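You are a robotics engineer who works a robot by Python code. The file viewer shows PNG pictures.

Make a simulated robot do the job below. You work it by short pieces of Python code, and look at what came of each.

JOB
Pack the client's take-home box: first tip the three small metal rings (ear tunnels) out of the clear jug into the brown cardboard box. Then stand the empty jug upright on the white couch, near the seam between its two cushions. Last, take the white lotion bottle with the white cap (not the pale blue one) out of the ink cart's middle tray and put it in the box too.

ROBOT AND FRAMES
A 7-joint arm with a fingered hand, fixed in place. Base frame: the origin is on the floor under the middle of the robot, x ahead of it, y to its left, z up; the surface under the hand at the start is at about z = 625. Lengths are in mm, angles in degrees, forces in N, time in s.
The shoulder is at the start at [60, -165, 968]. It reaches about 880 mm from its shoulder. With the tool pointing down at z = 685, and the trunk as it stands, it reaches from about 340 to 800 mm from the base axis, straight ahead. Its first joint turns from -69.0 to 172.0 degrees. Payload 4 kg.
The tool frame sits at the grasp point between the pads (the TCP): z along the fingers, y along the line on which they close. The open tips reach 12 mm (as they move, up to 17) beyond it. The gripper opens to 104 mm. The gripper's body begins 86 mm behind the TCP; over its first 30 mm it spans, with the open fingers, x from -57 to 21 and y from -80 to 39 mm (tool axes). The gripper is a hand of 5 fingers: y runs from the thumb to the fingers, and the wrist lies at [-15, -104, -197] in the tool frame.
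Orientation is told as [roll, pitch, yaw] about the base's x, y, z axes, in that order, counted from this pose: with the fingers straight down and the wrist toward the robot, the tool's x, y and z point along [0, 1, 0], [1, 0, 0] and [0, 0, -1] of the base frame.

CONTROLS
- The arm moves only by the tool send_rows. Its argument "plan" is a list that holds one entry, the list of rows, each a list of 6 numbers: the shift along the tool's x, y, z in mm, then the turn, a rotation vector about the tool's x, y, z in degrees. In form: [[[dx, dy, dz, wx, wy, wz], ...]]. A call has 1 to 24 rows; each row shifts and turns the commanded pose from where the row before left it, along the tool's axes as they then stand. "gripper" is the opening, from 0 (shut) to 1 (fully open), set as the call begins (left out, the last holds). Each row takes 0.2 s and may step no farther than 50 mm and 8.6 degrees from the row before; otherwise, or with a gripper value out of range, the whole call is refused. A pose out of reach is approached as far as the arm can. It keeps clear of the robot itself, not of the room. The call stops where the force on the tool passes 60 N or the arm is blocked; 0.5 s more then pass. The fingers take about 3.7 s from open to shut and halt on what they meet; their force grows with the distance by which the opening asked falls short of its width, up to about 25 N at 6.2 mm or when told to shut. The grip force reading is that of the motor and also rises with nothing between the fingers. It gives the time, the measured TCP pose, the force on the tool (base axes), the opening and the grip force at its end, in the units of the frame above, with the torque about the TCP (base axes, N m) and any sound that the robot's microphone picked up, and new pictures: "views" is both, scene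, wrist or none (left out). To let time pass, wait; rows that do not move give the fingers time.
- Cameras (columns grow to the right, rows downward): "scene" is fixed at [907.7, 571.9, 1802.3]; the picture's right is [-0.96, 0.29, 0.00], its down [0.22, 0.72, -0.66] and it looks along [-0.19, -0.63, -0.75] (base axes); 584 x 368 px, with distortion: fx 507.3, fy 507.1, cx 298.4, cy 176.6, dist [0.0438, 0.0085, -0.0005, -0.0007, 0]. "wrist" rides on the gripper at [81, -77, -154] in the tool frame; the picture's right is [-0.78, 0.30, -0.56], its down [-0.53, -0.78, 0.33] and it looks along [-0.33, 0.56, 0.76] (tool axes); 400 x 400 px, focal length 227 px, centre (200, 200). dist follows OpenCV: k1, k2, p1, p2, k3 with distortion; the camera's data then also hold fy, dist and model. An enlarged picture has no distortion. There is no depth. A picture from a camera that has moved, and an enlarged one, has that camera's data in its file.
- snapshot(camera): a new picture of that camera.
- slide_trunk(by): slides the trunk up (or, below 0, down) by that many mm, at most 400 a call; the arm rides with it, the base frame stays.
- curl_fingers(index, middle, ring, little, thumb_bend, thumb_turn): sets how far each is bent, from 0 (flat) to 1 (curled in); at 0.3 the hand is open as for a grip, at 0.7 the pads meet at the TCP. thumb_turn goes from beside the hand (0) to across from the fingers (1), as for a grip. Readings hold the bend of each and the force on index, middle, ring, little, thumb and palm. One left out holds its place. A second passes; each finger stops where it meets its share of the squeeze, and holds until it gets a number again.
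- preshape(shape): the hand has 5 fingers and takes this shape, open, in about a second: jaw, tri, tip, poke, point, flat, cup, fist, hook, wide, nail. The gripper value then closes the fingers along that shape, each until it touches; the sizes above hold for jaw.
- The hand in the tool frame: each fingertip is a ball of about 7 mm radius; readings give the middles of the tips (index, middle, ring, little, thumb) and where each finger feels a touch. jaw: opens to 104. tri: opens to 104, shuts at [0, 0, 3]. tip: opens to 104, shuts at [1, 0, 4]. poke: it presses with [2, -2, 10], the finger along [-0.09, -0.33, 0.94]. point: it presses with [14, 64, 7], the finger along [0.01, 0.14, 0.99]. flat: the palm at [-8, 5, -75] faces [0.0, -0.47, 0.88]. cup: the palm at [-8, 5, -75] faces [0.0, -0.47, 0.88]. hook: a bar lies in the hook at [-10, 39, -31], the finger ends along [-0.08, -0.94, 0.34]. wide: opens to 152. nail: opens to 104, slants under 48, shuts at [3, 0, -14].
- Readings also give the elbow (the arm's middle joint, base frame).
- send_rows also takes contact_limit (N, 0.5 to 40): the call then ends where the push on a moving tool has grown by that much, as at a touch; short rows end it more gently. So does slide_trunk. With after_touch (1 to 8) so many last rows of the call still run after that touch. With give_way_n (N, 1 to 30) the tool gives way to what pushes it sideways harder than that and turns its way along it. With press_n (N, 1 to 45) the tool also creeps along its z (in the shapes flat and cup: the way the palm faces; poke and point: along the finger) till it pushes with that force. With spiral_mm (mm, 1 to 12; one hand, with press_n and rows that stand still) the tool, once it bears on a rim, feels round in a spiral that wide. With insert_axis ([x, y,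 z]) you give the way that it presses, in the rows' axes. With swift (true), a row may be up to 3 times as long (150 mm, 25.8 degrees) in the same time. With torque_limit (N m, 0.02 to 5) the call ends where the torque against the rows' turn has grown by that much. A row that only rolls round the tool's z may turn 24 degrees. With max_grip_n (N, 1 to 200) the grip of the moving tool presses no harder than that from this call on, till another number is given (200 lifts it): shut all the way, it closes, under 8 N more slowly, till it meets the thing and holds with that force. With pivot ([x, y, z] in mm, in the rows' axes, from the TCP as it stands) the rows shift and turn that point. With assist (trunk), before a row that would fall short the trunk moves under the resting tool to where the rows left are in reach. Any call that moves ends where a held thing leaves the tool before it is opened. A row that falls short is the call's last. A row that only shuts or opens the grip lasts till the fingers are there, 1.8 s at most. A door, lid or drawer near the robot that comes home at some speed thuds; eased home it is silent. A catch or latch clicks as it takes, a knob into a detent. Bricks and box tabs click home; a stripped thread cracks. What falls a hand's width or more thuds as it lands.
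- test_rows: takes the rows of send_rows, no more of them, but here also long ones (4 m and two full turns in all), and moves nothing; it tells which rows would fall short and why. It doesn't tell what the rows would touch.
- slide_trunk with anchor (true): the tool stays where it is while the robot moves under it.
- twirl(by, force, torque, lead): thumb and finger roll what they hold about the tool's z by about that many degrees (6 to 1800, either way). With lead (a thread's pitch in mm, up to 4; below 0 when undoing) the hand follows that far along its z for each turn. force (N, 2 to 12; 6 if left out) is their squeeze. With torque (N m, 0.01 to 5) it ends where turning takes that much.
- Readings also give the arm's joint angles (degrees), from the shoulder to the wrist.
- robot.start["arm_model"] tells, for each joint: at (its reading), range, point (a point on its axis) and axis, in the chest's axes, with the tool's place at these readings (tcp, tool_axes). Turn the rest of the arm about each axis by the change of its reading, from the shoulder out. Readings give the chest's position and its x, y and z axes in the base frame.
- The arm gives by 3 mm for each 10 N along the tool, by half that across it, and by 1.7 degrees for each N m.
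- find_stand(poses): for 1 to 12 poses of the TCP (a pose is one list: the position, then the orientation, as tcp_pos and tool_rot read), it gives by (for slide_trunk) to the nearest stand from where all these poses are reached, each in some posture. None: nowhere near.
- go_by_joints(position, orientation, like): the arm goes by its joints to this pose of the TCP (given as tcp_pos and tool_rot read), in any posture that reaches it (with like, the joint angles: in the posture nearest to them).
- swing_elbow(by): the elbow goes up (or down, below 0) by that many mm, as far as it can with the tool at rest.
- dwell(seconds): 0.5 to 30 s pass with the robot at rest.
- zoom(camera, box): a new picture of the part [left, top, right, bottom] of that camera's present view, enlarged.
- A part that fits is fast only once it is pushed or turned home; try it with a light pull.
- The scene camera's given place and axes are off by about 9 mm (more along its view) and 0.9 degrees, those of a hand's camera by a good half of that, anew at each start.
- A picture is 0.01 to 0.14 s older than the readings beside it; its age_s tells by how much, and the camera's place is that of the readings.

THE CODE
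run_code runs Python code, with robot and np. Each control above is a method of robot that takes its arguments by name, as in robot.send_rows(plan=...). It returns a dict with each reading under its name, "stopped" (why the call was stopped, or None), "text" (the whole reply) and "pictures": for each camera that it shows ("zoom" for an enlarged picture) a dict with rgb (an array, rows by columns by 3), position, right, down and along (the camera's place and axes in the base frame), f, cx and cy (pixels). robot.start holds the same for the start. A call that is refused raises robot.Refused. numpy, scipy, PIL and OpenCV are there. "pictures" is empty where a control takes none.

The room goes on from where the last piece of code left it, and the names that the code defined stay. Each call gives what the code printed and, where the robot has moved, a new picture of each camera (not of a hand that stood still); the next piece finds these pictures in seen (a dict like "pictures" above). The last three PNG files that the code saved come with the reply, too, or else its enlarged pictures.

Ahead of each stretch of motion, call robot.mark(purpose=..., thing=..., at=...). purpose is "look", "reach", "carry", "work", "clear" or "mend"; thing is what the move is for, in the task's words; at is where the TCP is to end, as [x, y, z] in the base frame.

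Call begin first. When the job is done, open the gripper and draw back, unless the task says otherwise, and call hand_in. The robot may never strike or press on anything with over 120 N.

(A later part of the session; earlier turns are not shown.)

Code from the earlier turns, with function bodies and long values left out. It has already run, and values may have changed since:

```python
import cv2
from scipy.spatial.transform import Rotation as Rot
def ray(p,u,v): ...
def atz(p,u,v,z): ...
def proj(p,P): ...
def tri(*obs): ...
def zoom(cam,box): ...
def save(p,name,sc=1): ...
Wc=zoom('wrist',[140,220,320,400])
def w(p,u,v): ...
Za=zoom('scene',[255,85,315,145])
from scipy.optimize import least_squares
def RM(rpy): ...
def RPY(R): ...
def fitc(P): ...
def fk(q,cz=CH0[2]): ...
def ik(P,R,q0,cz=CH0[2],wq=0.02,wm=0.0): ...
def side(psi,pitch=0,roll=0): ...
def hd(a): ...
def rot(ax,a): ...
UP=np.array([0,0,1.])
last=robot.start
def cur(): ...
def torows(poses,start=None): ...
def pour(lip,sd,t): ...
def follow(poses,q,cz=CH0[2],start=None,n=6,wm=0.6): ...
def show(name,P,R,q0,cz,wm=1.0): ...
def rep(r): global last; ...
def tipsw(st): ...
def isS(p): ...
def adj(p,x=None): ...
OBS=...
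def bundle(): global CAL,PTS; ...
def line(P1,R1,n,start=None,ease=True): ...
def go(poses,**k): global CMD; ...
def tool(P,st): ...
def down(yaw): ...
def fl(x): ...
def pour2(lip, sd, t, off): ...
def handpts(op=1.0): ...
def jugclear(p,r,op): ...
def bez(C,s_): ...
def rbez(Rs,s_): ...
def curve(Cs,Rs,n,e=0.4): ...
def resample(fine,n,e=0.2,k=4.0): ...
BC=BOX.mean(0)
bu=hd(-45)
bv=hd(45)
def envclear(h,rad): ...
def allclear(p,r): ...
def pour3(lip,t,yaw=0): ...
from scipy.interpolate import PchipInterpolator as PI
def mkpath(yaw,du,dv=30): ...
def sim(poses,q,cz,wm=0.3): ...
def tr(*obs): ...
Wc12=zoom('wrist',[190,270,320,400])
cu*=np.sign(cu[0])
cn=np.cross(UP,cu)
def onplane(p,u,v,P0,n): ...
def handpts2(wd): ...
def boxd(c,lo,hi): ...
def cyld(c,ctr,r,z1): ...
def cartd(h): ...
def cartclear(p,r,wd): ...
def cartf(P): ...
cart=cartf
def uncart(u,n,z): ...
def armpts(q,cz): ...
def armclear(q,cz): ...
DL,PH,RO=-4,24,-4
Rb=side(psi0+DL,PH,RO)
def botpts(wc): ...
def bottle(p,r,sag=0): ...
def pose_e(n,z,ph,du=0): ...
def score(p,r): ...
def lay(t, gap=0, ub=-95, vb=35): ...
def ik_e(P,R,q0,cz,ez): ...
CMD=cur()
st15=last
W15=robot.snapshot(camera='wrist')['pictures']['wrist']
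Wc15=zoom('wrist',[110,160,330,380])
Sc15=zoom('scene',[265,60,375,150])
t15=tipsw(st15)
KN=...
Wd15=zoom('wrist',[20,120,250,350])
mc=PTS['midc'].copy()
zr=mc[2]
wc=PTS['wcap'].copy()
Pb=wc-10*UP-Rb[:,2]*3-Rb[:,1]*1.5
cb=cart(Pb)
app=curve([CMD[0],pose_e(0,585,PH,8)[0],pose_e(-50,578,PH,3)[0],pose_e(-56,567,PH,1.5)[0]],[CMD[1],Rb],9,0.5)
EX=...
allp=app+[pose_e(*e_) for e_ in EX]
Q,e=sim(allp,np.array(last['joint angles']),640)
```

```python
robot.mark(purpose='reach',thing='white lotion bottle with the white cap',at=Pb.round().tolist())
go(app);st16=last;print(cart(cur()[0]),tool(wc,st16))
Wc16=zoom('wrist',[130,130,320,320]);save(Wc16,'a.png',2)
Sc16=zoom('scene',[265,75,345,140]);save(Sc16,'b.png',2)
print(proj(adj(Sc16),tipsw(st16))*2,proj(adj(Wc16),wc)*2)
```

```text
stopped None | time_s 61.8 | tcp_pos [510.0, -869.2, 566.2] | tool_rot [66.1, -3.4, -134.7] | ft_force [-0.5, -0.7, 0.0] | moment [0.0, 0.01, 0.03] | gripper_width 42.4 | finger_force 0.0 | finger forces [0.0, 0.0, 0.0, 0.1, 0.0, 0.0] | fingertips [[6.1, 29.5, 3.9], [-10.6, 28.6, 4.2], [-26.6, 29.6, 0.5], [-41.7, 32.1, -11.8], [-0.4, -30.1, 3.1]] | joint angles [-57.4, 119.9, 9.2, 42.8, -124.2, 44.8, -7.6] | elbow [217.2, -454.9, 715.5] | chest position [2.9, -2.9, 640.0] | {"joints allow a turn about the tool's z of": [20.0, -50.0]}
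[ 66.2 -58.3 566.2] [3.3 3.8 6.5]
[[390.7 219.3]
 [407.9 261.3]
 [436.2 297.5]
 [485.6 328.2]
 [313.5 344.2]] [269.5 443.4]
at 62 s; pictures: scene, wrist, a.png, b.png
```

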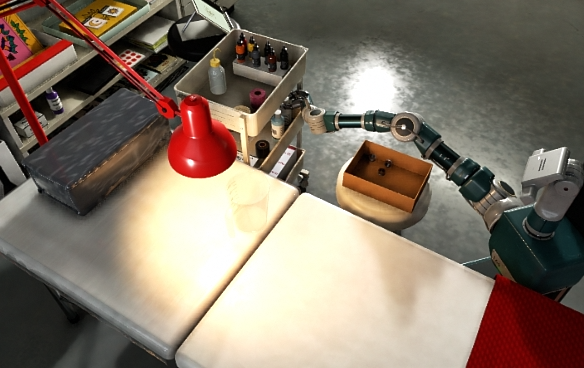

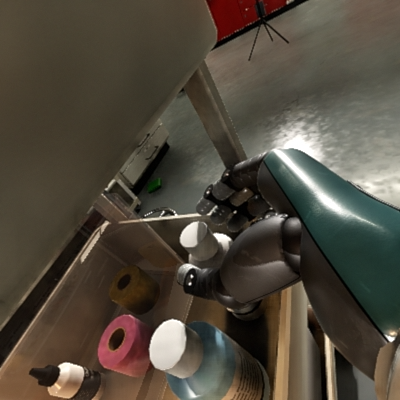

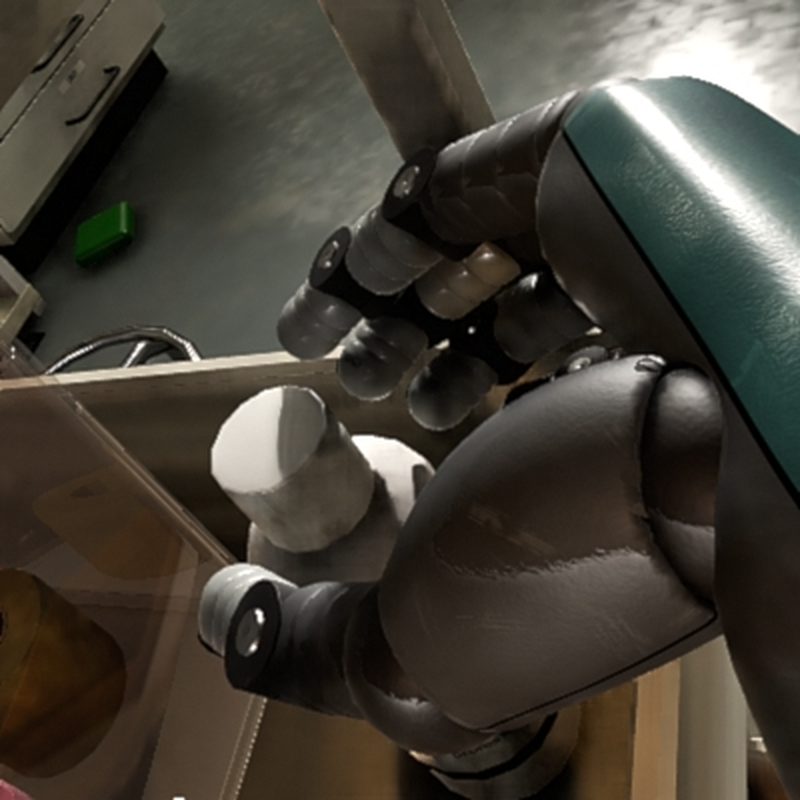

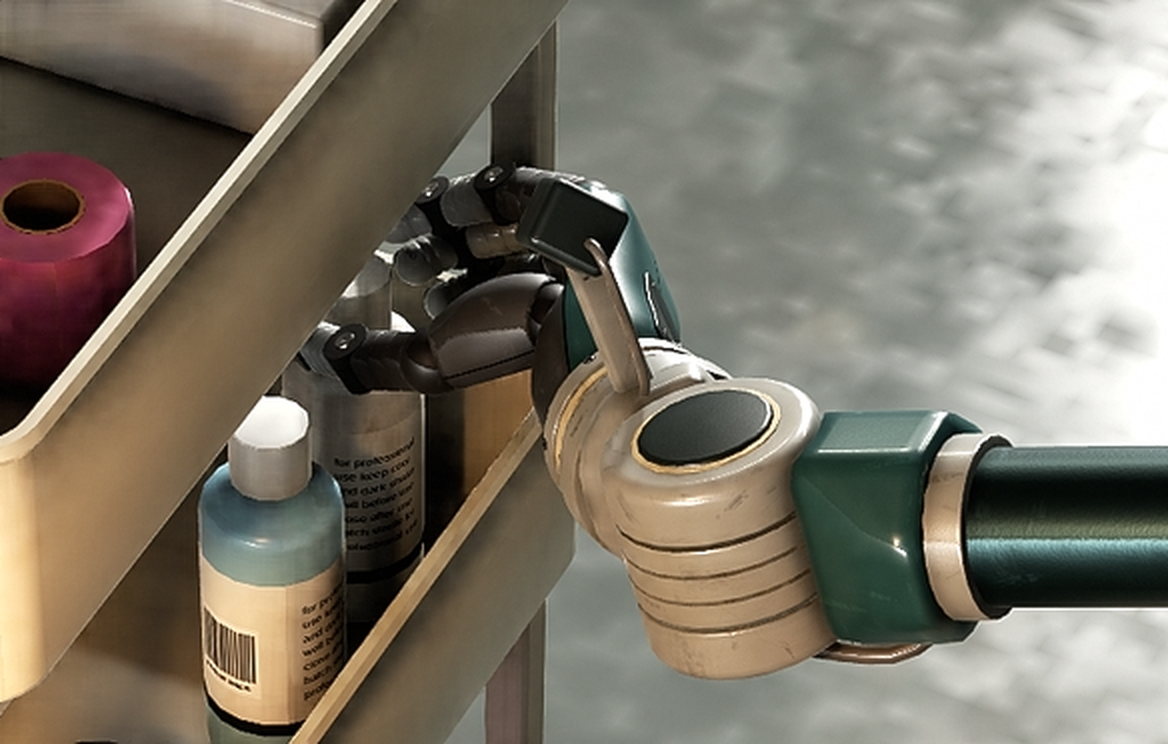

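```python
tgt=uncart(cart(wc)[0]+0.5,cart(wc)[1]+1.8,557)
r=go(line(CMD[0]+tgt-cur()[0],Rb,3,CMD),contact_limit=3)
go([CMD]*6,gripper=0.0)
if last['finger_force']<22: go([CMD]*3)
st17=last;print(cart(cur()[0]),tool(wc,st17))
Wc17=zoom('wrist',[130,170,360,400]);save(Wc17,'a.png',2)
Sc17=zoom('scene',[265,75,345,140]);save(Sc17,'b.png',2)
```

```text
stopped None | time_s 62.9 | tcp_pos [511.1, -877.0, 558.3] | tool_rot [66.1, -3.4, -134.7] | ft_force [0.5, 0.7, -0.8] | moment [-0.02, -0.02, 0.04] | gripper_width 42.4 | finger_force 0.0 | finger forces [0.0, 0.0, 0.0, 0.0, 0.1, 0.0] | fingertips [[6.1, 29.5, 3.9], [-10.6, 28.6, 4.2], [-26.6, 29.6, 0.5], [-41.7, 32.1, -11.8], [-0.4, -30.1, 3.1]] | joint angles [-62.4, 120.5, 10.9, 38.4, -121.4, 42.6, -8.5] | elbow [223.5, -456.8, 704.4] | chest position [2.9, -2.9, 640.0] | {"joints allow a turn about the tool's z of": [10.0, -50.0]}
stopped None | time_s 65.2 | tcp_pos [511.1, -877.1, 558.1] | tool_rot [66.1, -3.7, -134.7] | ft_force [-0.4, 0.3, 1.9] | moment [-0.04, 0.04, -0.01] | gripper_width 17.3 | finger_force 25.2 | finger forces [14.9, 7.8, 1.6, 0.1, 23.7, 0.0] | fingertips [[5.2, 18.8, 4.9], [-11.4, 17.9, 3.8], [-26.7, 23.5, -0.2], [-41.3, 12.7, -12.6], [0.1, -17.2, 2.9]] | joint angles [-62.6, 120.6, 10.9, 38.3, -121.4, 42.5, -8.4] | elbow [223.5, -456.8, 704.4] | chest position [2.9, -2.7, 640.0] | {'mean force': [-0.28, -0.09, 0.87], 'touch': [[6.1, 14.4, 4.0], [-13.4, 15.0, 9.5], [-27.9, 19.3, 1.9], None, [0.0, -13.0, 4.4]], "joints allow a turn about the tool's z of": [10.0, -50.0]}
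[ 61.1 -64.4 558.1] [ 8.4 -0.5 -2.7]
at 65 s; pictures: scene, wrist, a.png, b.png
```

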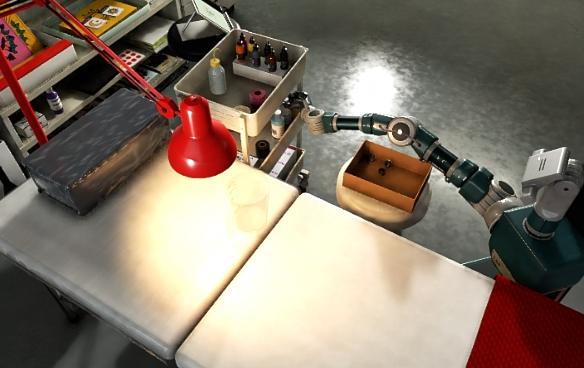

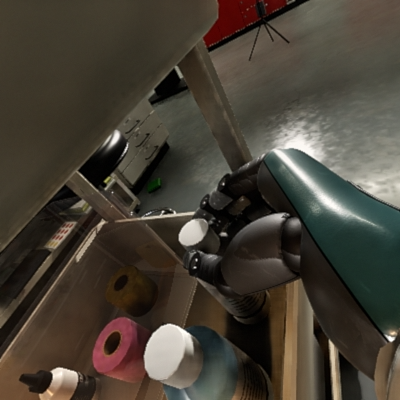

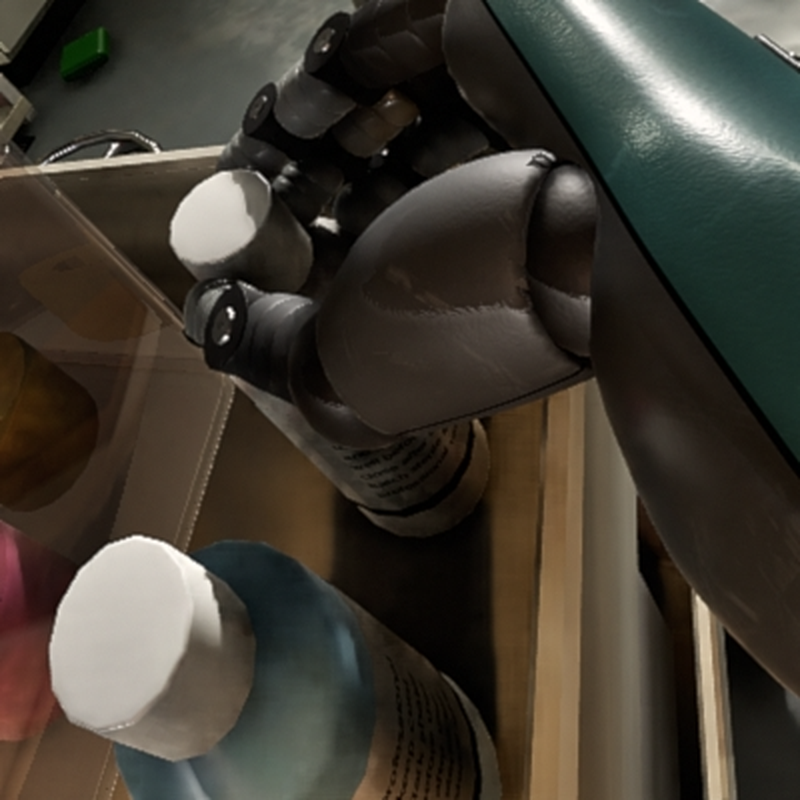

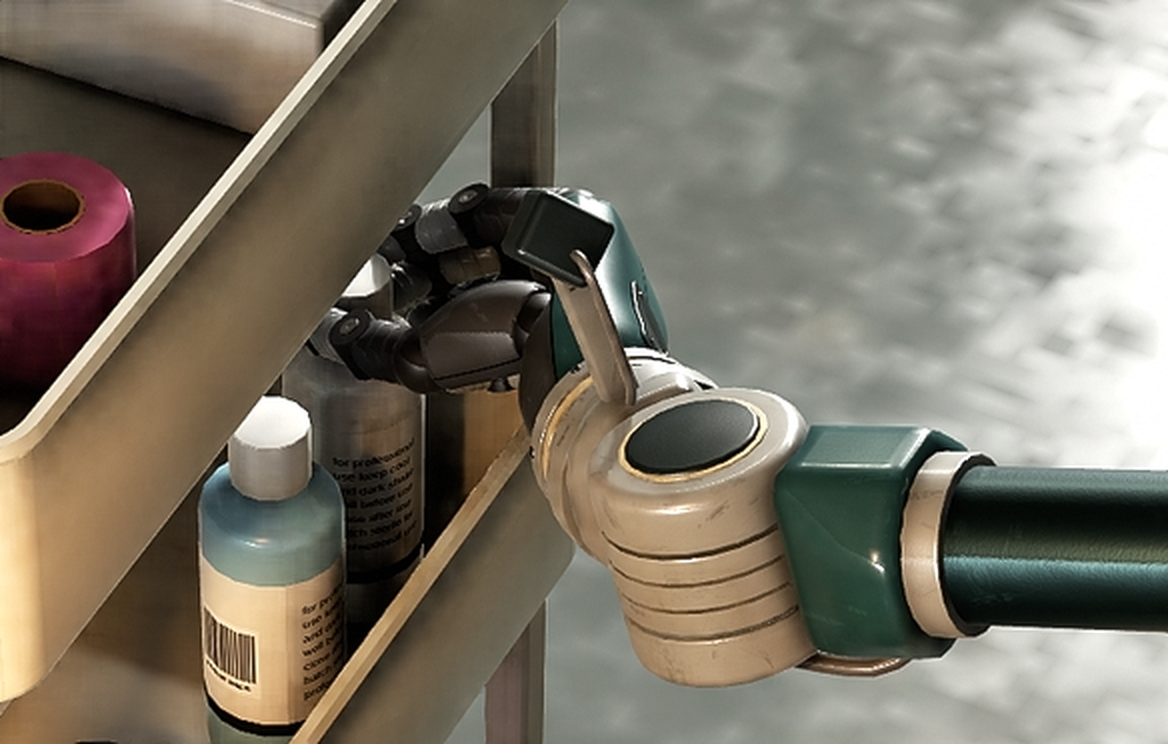

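```python
P,e=tr(w(Wc17,8,148),w(Wd15,205,405),w(Wc16,10,345));print(cart(P),e)
print([cart(atz(*w(adj(Wc17),u,v),431)) for u,v in [(233,388),(187,545)]])
Wu17=zoom('wrist',[0,0,400,400]);save(Wu17,'a.png',2)
Pb,Rb=cur();BP=botpts(wc)+3.7*UP
```

```text
[ 76.6 -81.  617.6] [3.1, 2.2, 1.5]
[array([  42.2, -145.2,  431. ]), array([  99.6, -144.1,  431. ])]
at 65 s; pictures: a.png
```

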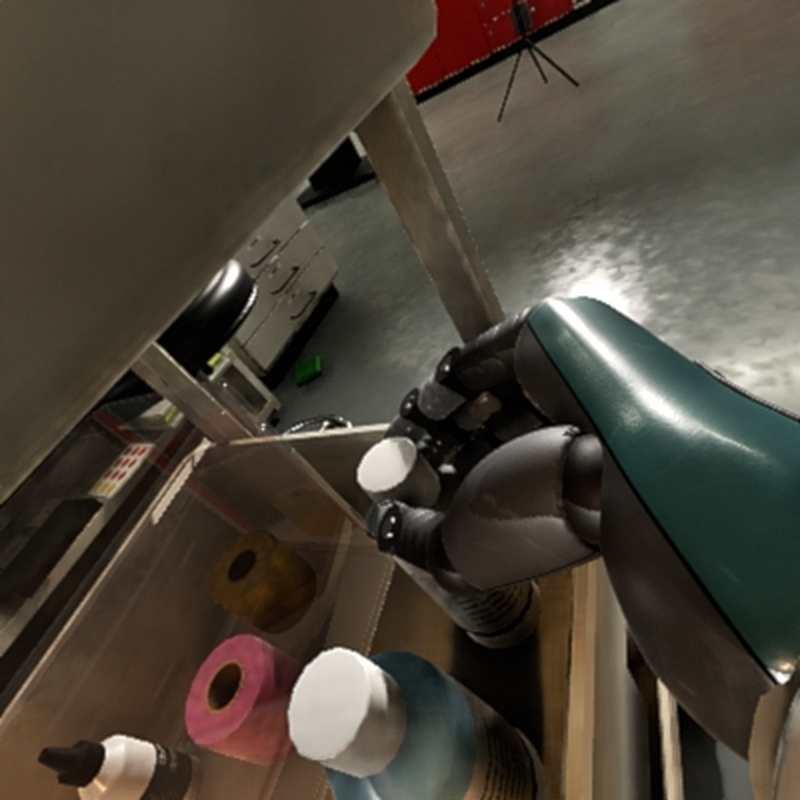

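```python
c0=cart(CMD[0]);print(c0)
K=np.array([(c0[1],c0[2],24,c0[0]-cart(Pb)[0]),(-62,584,21,4),(-55,610,11,7),(-43,632,1,8),(-26,644,-6,8),(-3,649,-8,8),(22,655,-8,8),(50,670,-6,8),(80,688,1,8),(125,714,14,8)],float)
fe=PI(np.arange(len(K)),K)
ps=resample([pose_e(*fe(s_)) for s_ in np.linspace(0,3.3,60)],10,e=0.6)
robot.mark(purpose='carry',thing='white lotion bottle, out of the tray and into the box',at=lay(88,0,-60)[0].round().tolist())
go(ps);st18=last;print(cart(cur()[0]))
Wc18=zoom('wrist',[130,170,360,400]);save(Wc18,'a.png',2)
Sc18=zoom('scene',[265,75,345,140]);save(Sc18,'b.png',2)
Wu18=zoom('wrist',[0,0,400,400]);save(Wu18,'c.png',2)
```

```text
[ 61.7 -61.3 557.8]
stopped None | time_s 67.7 | tcp_pos [499.0, -854.5, 634.5] | tool_rot [91.6, -4.1, -136.4] | ft_force [0.8, 0.0, -2.0] | moment [0.03, 0.05, 0.04] | gripper_width 17.9 | finger_force 25.0 | finger forces [15.6, 8.5, 2.6, 0.1, 24.4, 0.0] | fingertips [[8.1, 16.4, 5.7], [-11.4, 17.9, 3.8], [-27.0, 22.7, -1.0], [-41.3, 12.7, -12.6], [0.1, -17.5, 3.7]] | joint angles [-49.1, 121.4, -4.2, 54.5, -150.8, 55.0, 34.6] | elbow [204.5, -456.3, 737.6] | chest position [-0.0, -2.4, 640.3] | {'touch': [[7.6, 13.9, 3.5], [-13.8, 14.1, 9.5], [-28.4, 18.7, 2.2], None, [-0.2, -13.1, 4.2]], "joints allow a turn about the tool's z of": [170.0, -40.0]}
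[ 69.6 -40.3 634.5]
at 68 s; pictures: scene, wrist, a.png, b.png, c.png
```

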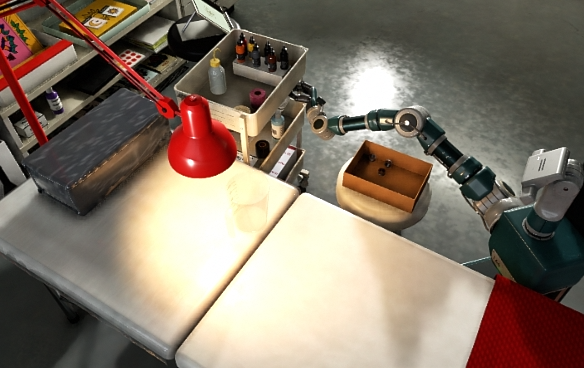

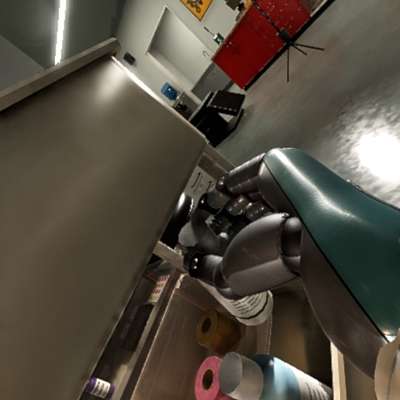

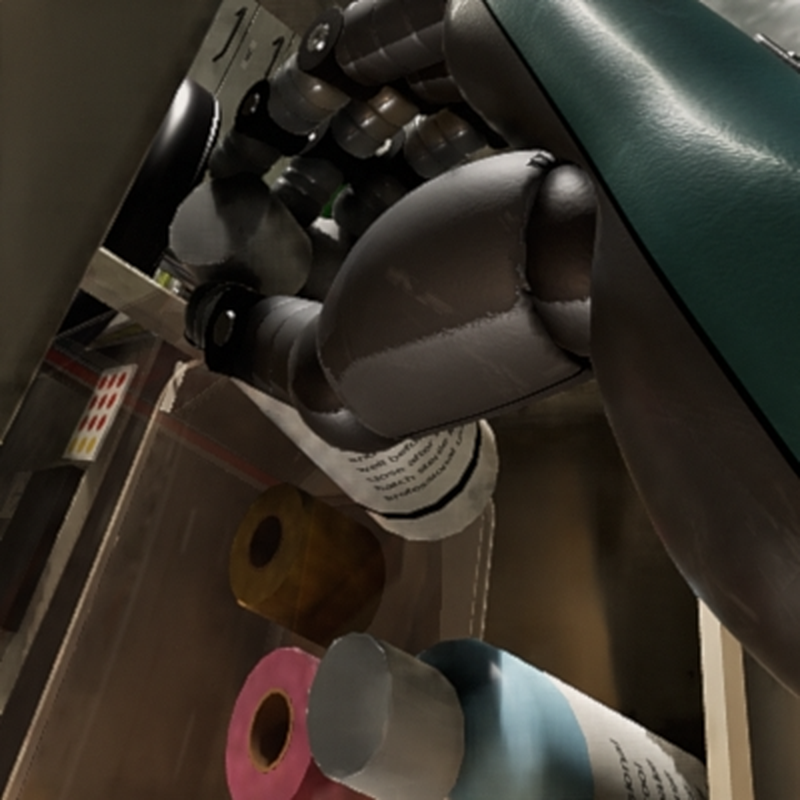

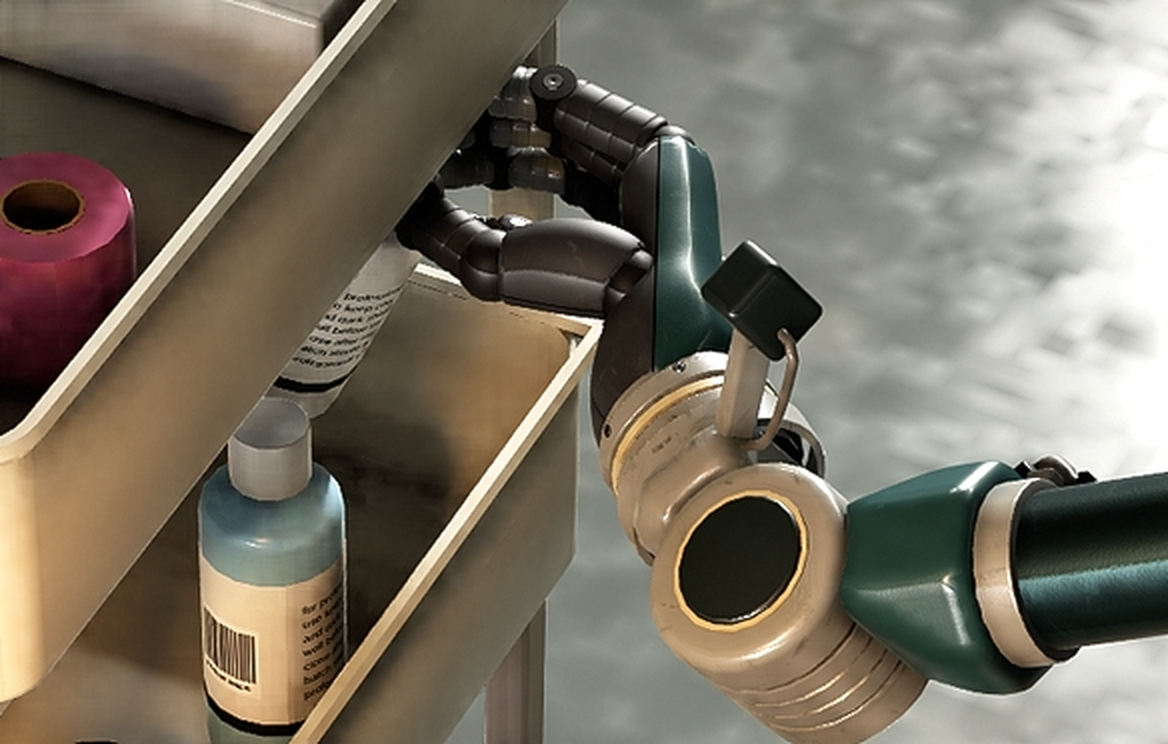

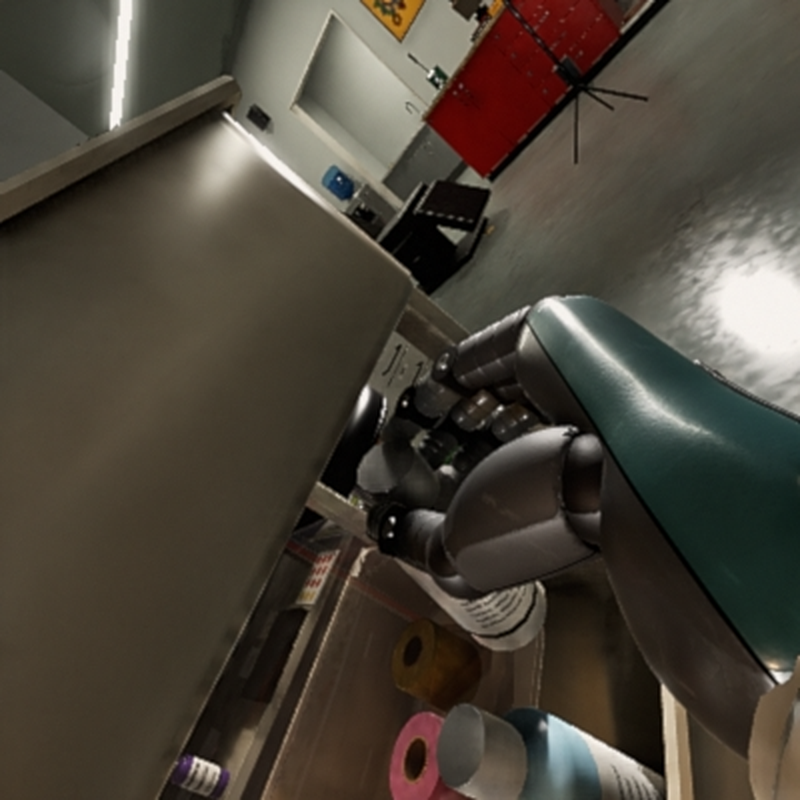

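```python
base_t=Rb.T@(np.array([wc[0],wc[1],431])-Pb)
FL=503
def lay(t,gap=0,ub=-70,vb=32):
    R=rot(np.cross(UP,bu),t)@Rb
    c=BC+bu*(ub-24.5*np.cos(np.radians(t)))+bv*vb;c[2]=FL+gap+24.5*np.sin(np.radians(t))
    return c-R@base_t,R
K[4,1]=642;K[5,1]=646;K[6,1]=653;fe=PI(np.arange(len(K)),K)
p1=[pose_e(*fe(s_)) for s_ in (3.6,4.1,4.65,5.2,5.8,6.4,7.0,7.65)]
E0=p1[-1];E1=lay(45,25,-60)
Cs=[E0[0],E0[0]+cn*85+UP*60,E1[0]+bu*45+UP*105,E1[0]]
ss=np.linspace(0,1,17)[1:];ss=ss+0.45*ss**2*(1-ss)
p2=[(bez(Cs,s_),rbez([E0[1],E1[1]],s_)) for s_ in ss]
ps=p1+p2
Q,e=sim(ps,np.array(last['joint angles']),640);print(e)
ok=True
for x,q in zip(ps,Q[1:]):
    H,_=handpts2(22);b=bottle(*x);bc=envclear(b,0)[0];hc=envclear(H[:,:3]@x[1].T+x[0],H[:,3])[0];sc=score(*x)
    print(x[0].round(),q.round(),'arm',armclear(q,640)[0],'hand',hc,'bottle',bc,sc[0],sc[1][0]);ok&=min(bc,hc,armclear(q,640)[0])>15 and sc[1][0][1]>9
rows=np.array(torows(ps,CMD));print(np.linalg.norm(rows[:,:3],axis=1),np.linalg.norm(rows[:,3:],axis=1))
tx=robot.test_rows(plan=[rows.tolist()])['text'];print(tx,ok)
if ok and tx.startswith('every'):
    go(ps);st19=last
    Wc19=zoom('wrist',[100,130,370,400]);save(Wc19,'a.png',2)
    Sc19=zoom('scene',[310,120,440,220]);save(Sc19,'b.png',2)
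```

```text
0.06409881711958887
[ 494. -850.  639.] [ -50.  121.   -4.   55. -153.   56.   38.] arm 47 hand 90 bottle 325 {} ('top', 22.5)
[ 487. -844.  643.] [ -47.  120.   -6.   58. -156.   60.   41.] arm 42 hand 81 bottle 317 {'top': (17.5, 'idx')} ('top', 18.6)
[ 477. -835.  645.] [ -43.  120.   -8.   62. -158.   63.   43.] arm 38 hand 69 bottle 305 {'top': (15.8, 'idx')} ('top', 16.4)
[ 468. -827.  647.] [ -38.  120.  -12.   67. -160.   65.   44.] arm 36 hand 57 bottle 293 {'top': (13.5, 'idx')} ('top', 13.9)
[ 456. -816.  651.] [ -33.  120.  -16.   72. -160.   67.   44.] arm 33 hand 44 bottle 281 {'top': (16.6, 'idx')} ('top', 14.7)
[ 445. -806.  659.] [ -26.  121.  -21.   77. -160.   69.   44.] arm 28 hand 33 bottle 268 {} ('rim', 16.2)
[ 432. -794.  670.] [ -20.  123.  -27.   83. -159.   69.   43.] arm 24 hand 29 bottle 253 {} ('top', 24.1)
[ 418. -782.  681.] [ -13.  127.  -32.   88. -155.   67.   40.] arm 34 hand 39 bottle 237 {} ('top', 35.7)
[ 407. -768.  692.] [  -9.  132.  -36.   93. -150.   65.   36.] arm 55 hand 60 bottle 222 {} ('top', 51.0)
[ 396. -749.  702.] [  -5.  137.  -38.   98. -144.   62.   31.] arm 81 hand 86 bottle 199 {} ('top', 71.9)
[ 386. -725.  710.] [  -1.  141.  -39.  103. -137.   61.   25.] arm 109 hand 114 bottle 169 {} ('top', 98.2)
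[ 376. -696.  716.] [   2.  146.  -39.  107. -130.   60.   19.] arm 137 hand 127 bottle 131 {} ('top', 128.2)
[ 367. -664.  720.] [   7.  147.  -35.  111. -124.   64.    9.] arm 165 hand 135 bottle 91 {} ('top', 160.5)
[ 359. -631.  722.] [  12.  147.  -31.  115. -117.   69.    1.] arm 173 hand 124 bottle 54 {} ('top', 192.2)
[ 352. -596.  721.] [  15.  147.  -27.  118. -111.   75.   -6.] arm 173 hand 118 bottle 30 {} ('top', 223.5)
[ 345. -563.  718.] [  17.  147.  -22.  120. -104.   80.  -10.] arm 173 hand 118 bottle 22 {} ('top', 254.1)
[ 339. -531.  712.] [ 17. 147. -18. 122. -98.  85. -13.] arm 173 hand 119 bottle 27 {} ('top', 281.4)
[ 333. -503.  705.] [ 17. 147. -13. 124. -92.  89. -15.] arm 173 hand 121 bottle 56 {} ('top', 304.7)
[ 328. -478.  695.] [ 16. 147. -10. 125. -87.  92. -16.] arm 173 hand 123 bottle 60 {} ('top', 325.3)
[ 323. -457.  684.] [ 15. 147.  -8. 125. -83.  94. -16.] arm 173 hand 115 bottle 48 {} ('top', 342.9)
[ 318. -441.  672.] [ 14. 147.  -6. 126. -79.  95. -17.] arm 173 hand 100 bottle 40 {} ('top', 357.4)
[ 314. -429.  660.] [ 13. 146.  -5. 127. -76.  96. -17.] arm 173 hand 87 bottle 35 {} ('top', 369.1)
[ 310. -421.  647.] [ 12. 146.  -5. 127. -74.  96. -17.] arm 173 hand 75 bottle 32 {} ('top', 378.4)
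[ 306. -417.  636.] [ 11. 145.  -5. 127. -73.  96. -18.] arm 173 hand 64 bottle 28 {} ('top', 385.5)
[ 5.6 10.1 12.7 13.5 15.5 17.8 20.5 21.6 20.8 24.1 27.5 30.7 33.1 34.6 35.1 34.4 32.7 30.2 27.2 23.9 20.6 17.7 15.1 12.9] [2.4 2.4 1.4 0.3 0.  0.4 1.6 3.9 4.5 4.8 4.9 5.  5.1 5.1 5.1 5.  4.9 4.7 4.5 4.2 3.9 3.5 3.1 2.7]
every row is in reach
fingertips at the last pose, as now bent (base frame): [[302.0, -437.0, 633.0], [288.0, -425.0, 627.0], [272.0, -418.0, 626.0], [266.0, -398.0, 630.0], [319.0, -405.0, 630.0]] True
stopped None | time_s 73.1 | tcp_pos [307.7, -417.0, 634.2] | tool_rot [21.2, -2.3, -132.1] | ft_force [0.7, 1.0, -1.7] | moment [-0.05, -0.05, 0.04] | gripper_width 17.4 | finger_force 25.4 | finger forces [15.6, 5.5, 1.0, 0.1, 22.1, 0.0] | fingertips [[5.2, 17.9, 3.8], [-11.1, 16.2, 2.7], [-27.0, 19.7, 0.1], [-41.3, 12.7, -12.6], [0.1, -17.5, 3.7]] | joint angles [11.0, 136.1, 0.5, 127.7, -76.2, 105.4, -14.3] | elbow [32.5, -401.3, 882.0] | chest position [0.1, -2.8, 640.0] | {'touch': [[5.1, 13.8, 4.5], [-11.1, 12.1, 4.5], [-28.8, 18.1, 6.5], None, [0.3, -13.1, 3.0]], "joints allow a turn about the tool's z of": [220.0, -50.0]}
at 73 s; pictures: scene, wrist, a.png, b.png
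```

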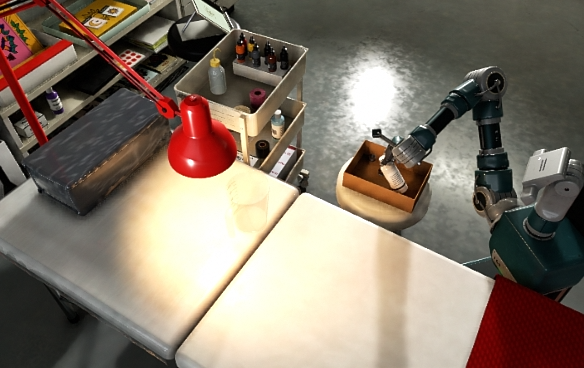

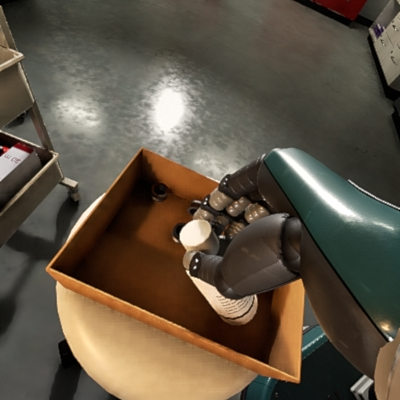

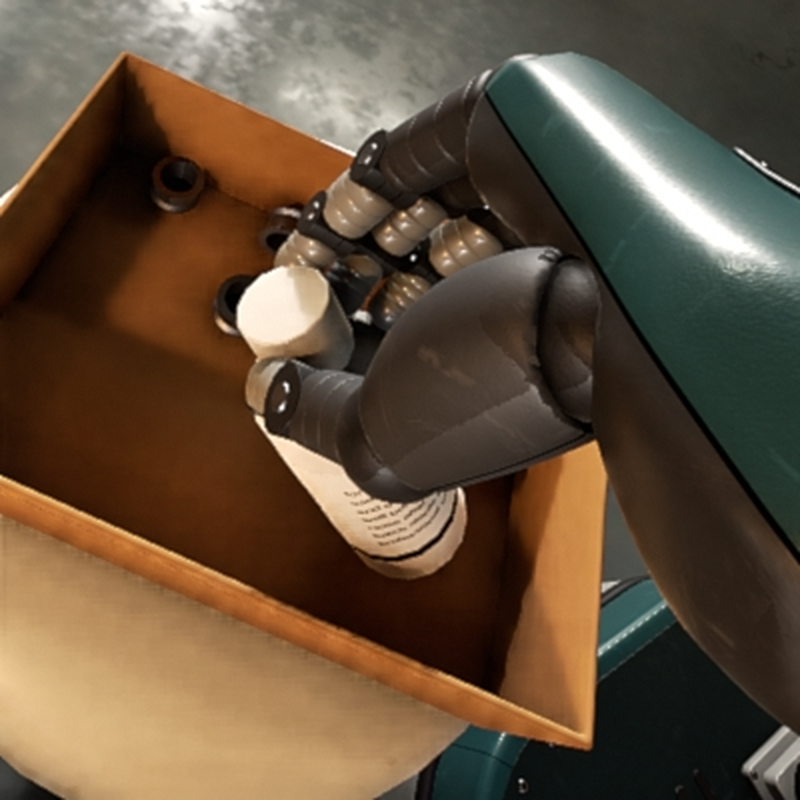

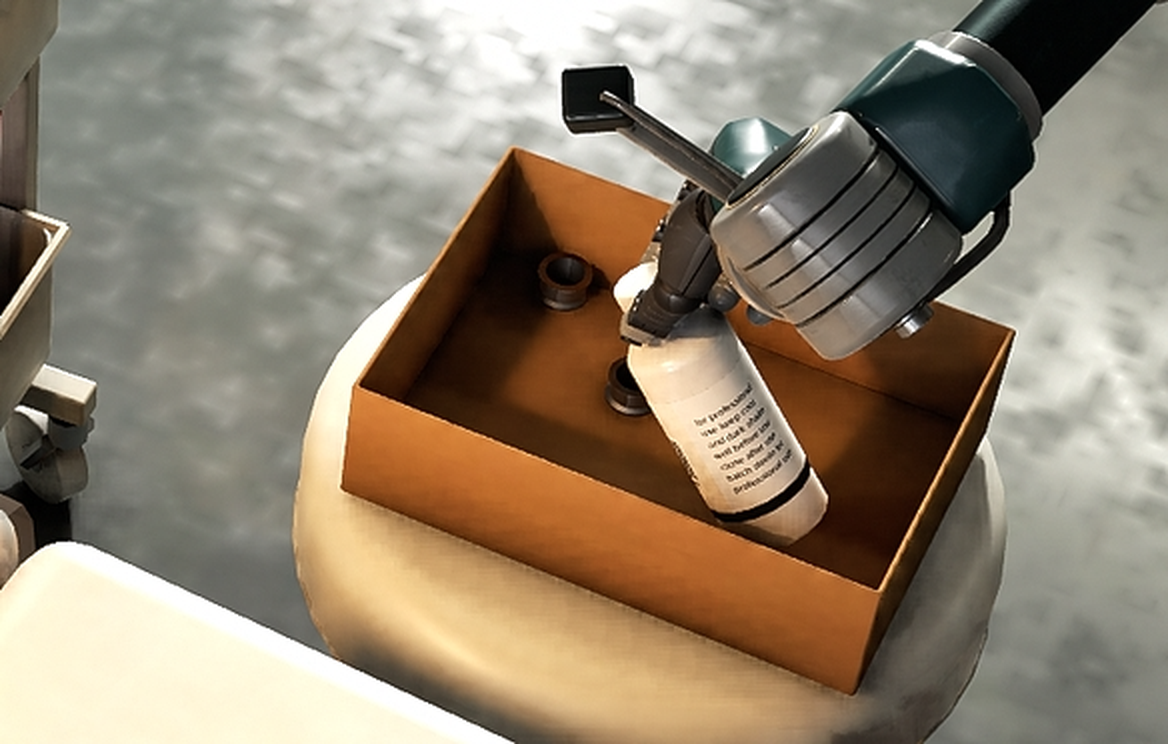

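```python
Pc,Rc=cur();pin=Pc+Rc@[0,0,3.5]
top=Rc@Rb.T@(wc-Pb)+Pc
def bres(x):
    Rr=Rot.from_rotvec(Rc@np.array([0,x[0],x[1]]),degrees=True);B=Rr.apply(bottle(Pc,Rc)-pin)+pin;out=[]
    for p,pts in ((Wc19,[(354,552),(300,482),(467,515),(410,579),(445,563)]),(Sc19,[(828,495),(790,428),(745,350),(640,388),(700,495),(800,539)])):
        hull=cv2.convexHull((proj(adj(p),B)*2).astype(np.float32))
        out+=[cv2.pointPolygonTest(hull,(float(u),float(v)),True) for u,v in pts]
    return out
r=least_squares(bres,[1.,1.],diff_step=1e-2,x_scale=1);print(r.x,np.round(r.fun,1))
Rsag=Rot.from_rotvec([0,*r.x],degrees=True)
BT=Rsag.apply((BP-Pb)@Rb-[0,0,3.5])+[0,0,3.5]
ax_t=Rsag.apply(Rb.T@UP);b_t=Rsag.apply(base_t-[0,0,3.5])+[0,0,3.5]
a=Rc@ax_t;b=Rc@b_t+Pc;print('tilt',np.degrees(np.arccos(a[2])),'heading',np.degrees(np.arctan2(a[1],a[0])),'base',(b-BC)@bu,(b-BC)@bv,'lowest',(BT@Rc.T+Pc)[:,2].min())
print('ring top',tr(w(Wc19,178,175),w(Sc19,565,270)),'corner',tr(w(Wc19,127,53),w(Sc19,512,147)),'floor corner',tr(w(Wc19,125,148),w(Sc19,500,250)))
```

```text
[7.2 1.6] [ 1.6  3.7 -1.5  0.2 -0.4  1.9  2.4  2.6  0.4 -2.4 -2.4]
tilt 37.67687727930331 heading -47.53985431388839 base -64.08301803464568 36.45647665435646 lowest 517.6607021998045
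ring top (array([ 281.1, -543. ,  515.7]), [0.8, 0.8]) corner (array([ 290.7, -598.5,  548.1]), [0.6, 0.6]) floor corner (array([ 296.2, -581.2,  495. ]), [2.0, 2.0])
at 73 s; pictures: none, as the robot has not moved
```

```python
t0_=np.degrees(np.arccos(a[2]));h0=np.degrees(np.arctan2(a[1],a[0]))
def lay2(s_,tend=85):
    t=t0_+(tend-t0_)*s_;k=min(1,s_/0.4);k=k*(2-k)
    R=rot(UP,(-45-h0)*min(s_,1))@rot(np.cross(UP,hd(h0)),t-t0_)@Rc
    u0=(b-BC)@bu+24.5*np.cos(np.radians(t0_))
    c=BC+bu*(u0+(-70-u0)*k-24.5*np.cos(np.radians(t)))+bv*((b-BC)@bv+(31-(b-BC)@bv)*k)
    c[2]=FL+14.6*(1-k)+1.5*k+24.5*np.sin(np.radians(t))
    return c-R@b_t,R
CMD=cur()
ss=np.linspace(0,1,15)[1:];ss=.6*ss+.4*(3*ss**2-2*ss**3)
ps=[lay2(s_) for s_ in ss];pf=[lay2(1,87),lay2(1,88.5),(lay2(1,89.3)[0]-UP*1.0,lay2(1,89.3)[1])]
H,_=handpts2(24);cl=[envclear(H[:,:3]@x[1].T+x[0],H[:,3]) for x in ps+pf];print(np.array(cl).T,pf[-1][0],(pf[-1][0]-BC)@bu,(pf[-1][0]-BC)@bv)
H,_=handpts2(42);print(envclear(H[:,:3]@pf[-1][1].T+pf[-1][0],H[:,3]))
tx=robot.test_rows(plan=[torows(ps+pf+[(pf[-1][0]+UP*150,pf[-1][1])],CMD)])['text'];print(tx)
if tx.startswith('every') and np.min(cl,0)[0]>10:
    robot.mark(purpose='carry',thing='white lotion bottle, laid in the box',at=pf[-1][0].round().tolist())
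    go(ps);go(pf,contact_limit=3)
    Wc20=zoom('wrist',[0,0,400,400]);save(Wc20,'a.png',2)
    Sc20=zoom('scene',[310,120,440,220]);save(Sc20,'b.png',2)
```

```text
[[ 58  53  49  44  40  37  33  31  29  28  27  25  24  21  18  16  15]
 [178 177 176 174 172 169 165 159 152 144 137 131 127 122 118 115 113]
 [376 368 358 346 331 314 297 280 265 252 240 231 223 217 212 208 206]
 [612 607 601 594 587 581 574 567 560 552 544 537 531 526 521 518 515]] [ 337.4 -449.6  530.3] 57.170381302628385 29.97433891414437
[13, 113, 206, 514]
would fall short: row 18 (row 18: joint 2, 6 at its end (1 is at the shoulder); short by 18.0 mm and 0.0 degrees; another posture of the arm reaches the last pose; with assist the robot looks for a place from which the rows are in reach)
fingertips at the last pose, as now bent (base frame): [[327.0, -465.0, 673.0], [317.0, -456.0, 682.0], [306.0, -450.0, 693.0], [304.0, -442.0, 711.0], [347.0, -435.0, 678.0]]
at 73 s; pictures: scene, wrist
```

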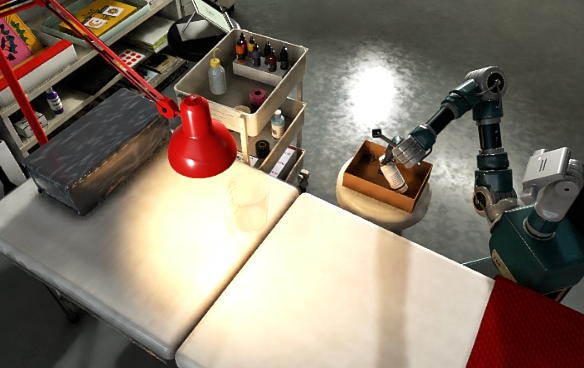

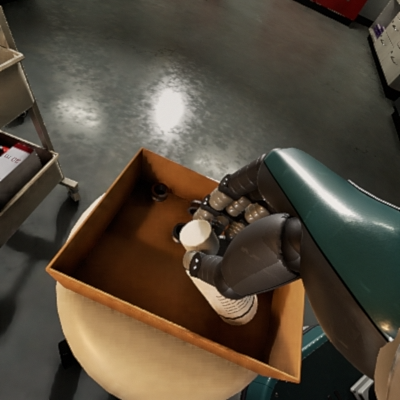

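```python
robot.mark(purpose='carry',thing='white lotion bottle, laid in the box',at=pf[-1][0].round().tolist())
r=go(ps)
if r['stopped'] is None: go(pf,contact_limit=3)
Wc20=zoom('wrist',[0,0,400,400]);save(Wc20,'a.png',2)
Sc20=zoom('scene',[310,120,440,220]);save(Sc20,'b.png',2)
```

```text
stopped None | time_s 76.4 | tcp_pos [333.7, -449.1, 539.9] | tool_rot [-26.1, 2.2, -129.8] | ft_force [-0.2, -0.4, -0.9] | moment [0.01, 0.03, 0.04] | gripper_width 16.3 | finger_force 25.1 | finger forces [14.9, 5.9, 2.8, 0.1, 22.0, 0.0] | fingertips [[3.7, 16.8, 3.4], [-11.1, 16.2, 3.7], [-27.0, 17.8, -0.9], [-41.3, 12.7, -12.6], [0.3, -17.9, 3.7]] | joint angles [-19.0, 131.0, -0.9, 95.4, -61.1, 107.7, -55.2] | elbow [154.7, -425.1, 841.9] | chest position [1.1, -2.4, 640.5] | {'touch': [[4.2, 13.2, 3.4], [-10.3, 10.7, 4.4], [-29.7, 16.2, 6.4], None, [-0.6, -13.5, 3.9]], "joints allow a turn about the tool's z of": [50.0, -120.0]}
stopped None | time_s 77.4 | tcp_pos [335.7, -450.1, 530.2] | tool_rot [-30.2, 3.0, -129.8] | ft_force [0.4, 1.0, 0.7] | moment [0.06, 0.07, -0.06] | gripper_width 17.0 | finger_force 25.1 | finger forces [16.0, 6.2, 2.6, 0.0, 23.8, 0.0] | fingertips [[3.7, 16.8, 3.4], [-11.1, 16.2, 3.7], [-27.0, 18.0, -1.0], [-41.3, 12.7, -12.6], [-0.3, -19.1, 2.9]] | joint angles [-23.0, 133.0, -2.6, 92.1, -57.9, 106.3, -60.5] | elbow [166.8, -414.5, 845.8] | chest position [0.9, -1.0, 641.7] | {'touch': [[3.9, 13.1, 3.6], [-10.2, 11.1, 4.2], [-30.1, 16.9, 6.4], None, [0.6, -14.1, 3.8]], "joints allow a turn about the tool's z of": [40.0, -120.0]}
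at 77 s; pictures: scene, wrist, a.png, b.png
```

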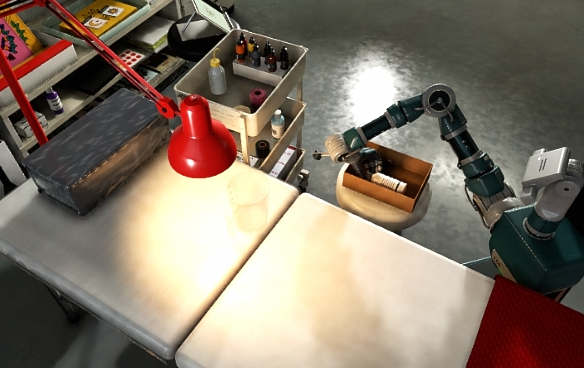

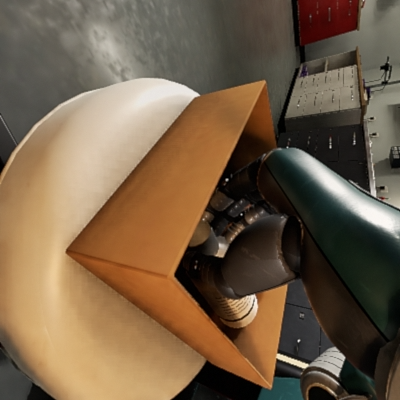

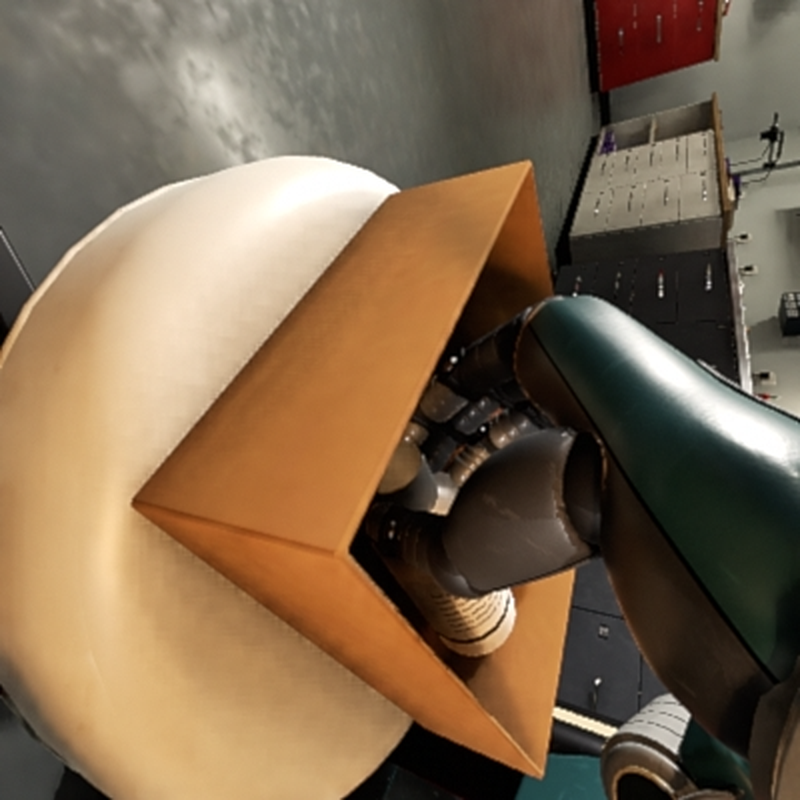

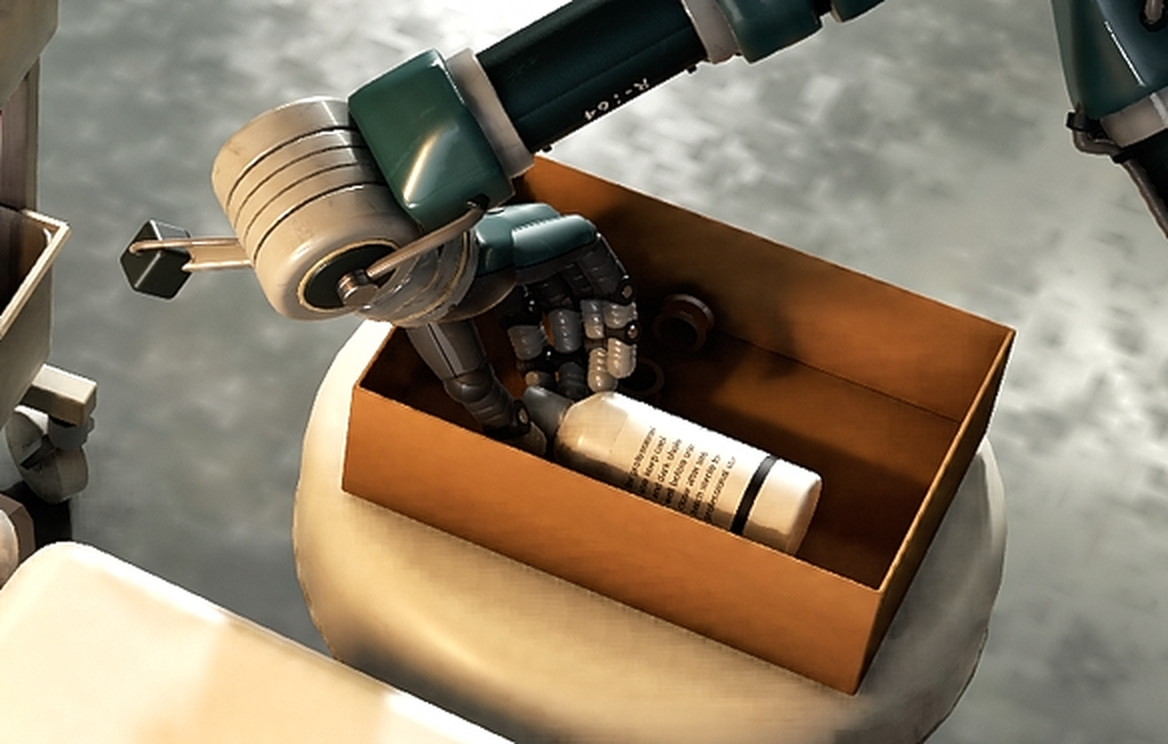

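```python
robot.mark(purpose='clear',thing='white lotion bottle',at=(CMD[0]+UP*220).round().tolist())
go([CMD]*2,gripper=0.29)
if last['gripper_width']>35:
    rep(robot.slide_trunk(by=220));CMD=cur()
Sa=zoom('scene',[335,135,440,215]);save(Sa,'a.png',2)
Sb=zoom('scene',[165,20,315,250]);save(Sb,'b.png',2)
We=zoom('wrist',[0,0,400,400]);save(We,'c.png',2)
```

```text
stopped None | time_s 79.2 | tcp_pos [335.6, -450.1, 530.0] | tool_rot [-30.2, 2.8, -129.7] | ft_force [0.1, 0.1, -0.1] | moment [-0.01, 0.0, 0.0] | gripper_width 45.1 | finger_force 0.1 | finger forces [0.0, 0.0, 0.1, 0.1, 0.0, 0.0] | fingertips [[6.4, 28.5, 4.3], [-11.0, 29.0, 3.7], [-26.3, 29.4, 0.2], [-41.7, 30.1, -11.6], [0.1, -29.7, 2.0]] | joint angles [-23.0, 133.0, -2.6, 92.2, -58.0, 106.2, -60.4] | elbow [166.8, -414.5, 845.8] | chest position [0.9, -1.1, 641.7] | {'mean force': [-0.09, -0.02, 0.22], "joints allow a turn about the tool's z of": [40.0, -120.0]}
stopped None | time_s 82.3 | tcp_pos [335.1, -450.0, 750.2] | tool_rot [-30.2, 2.8, -129.6] | ft_force [0.3, 2.0, 0.1] | moment [-0.01, 0.02, -0.03] | gripper_width 45.1 | finger_force 0.1 | finger forces [0.0, 0.0, 0.0, 0.1, 0.0, 0.0] | fingertips [[6.4, 28.5, 4.3], [-11.0, 29.0, 3.7], [-26.3, 29.4, 0.2], [-41.7, 30.1, -11.6], [0.1, -29.7, 2.0]] | joint angles [-23.0, 133.2, -2.7, 92.3, -57.8, 106.0, -60.4] | elbow [165.4, -412.3, 1066.1] | chest position [1.7, -3.1, 860.5] | {}
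at 82 s; pictures: scene, wrist, a.png, b.png, c.png
```

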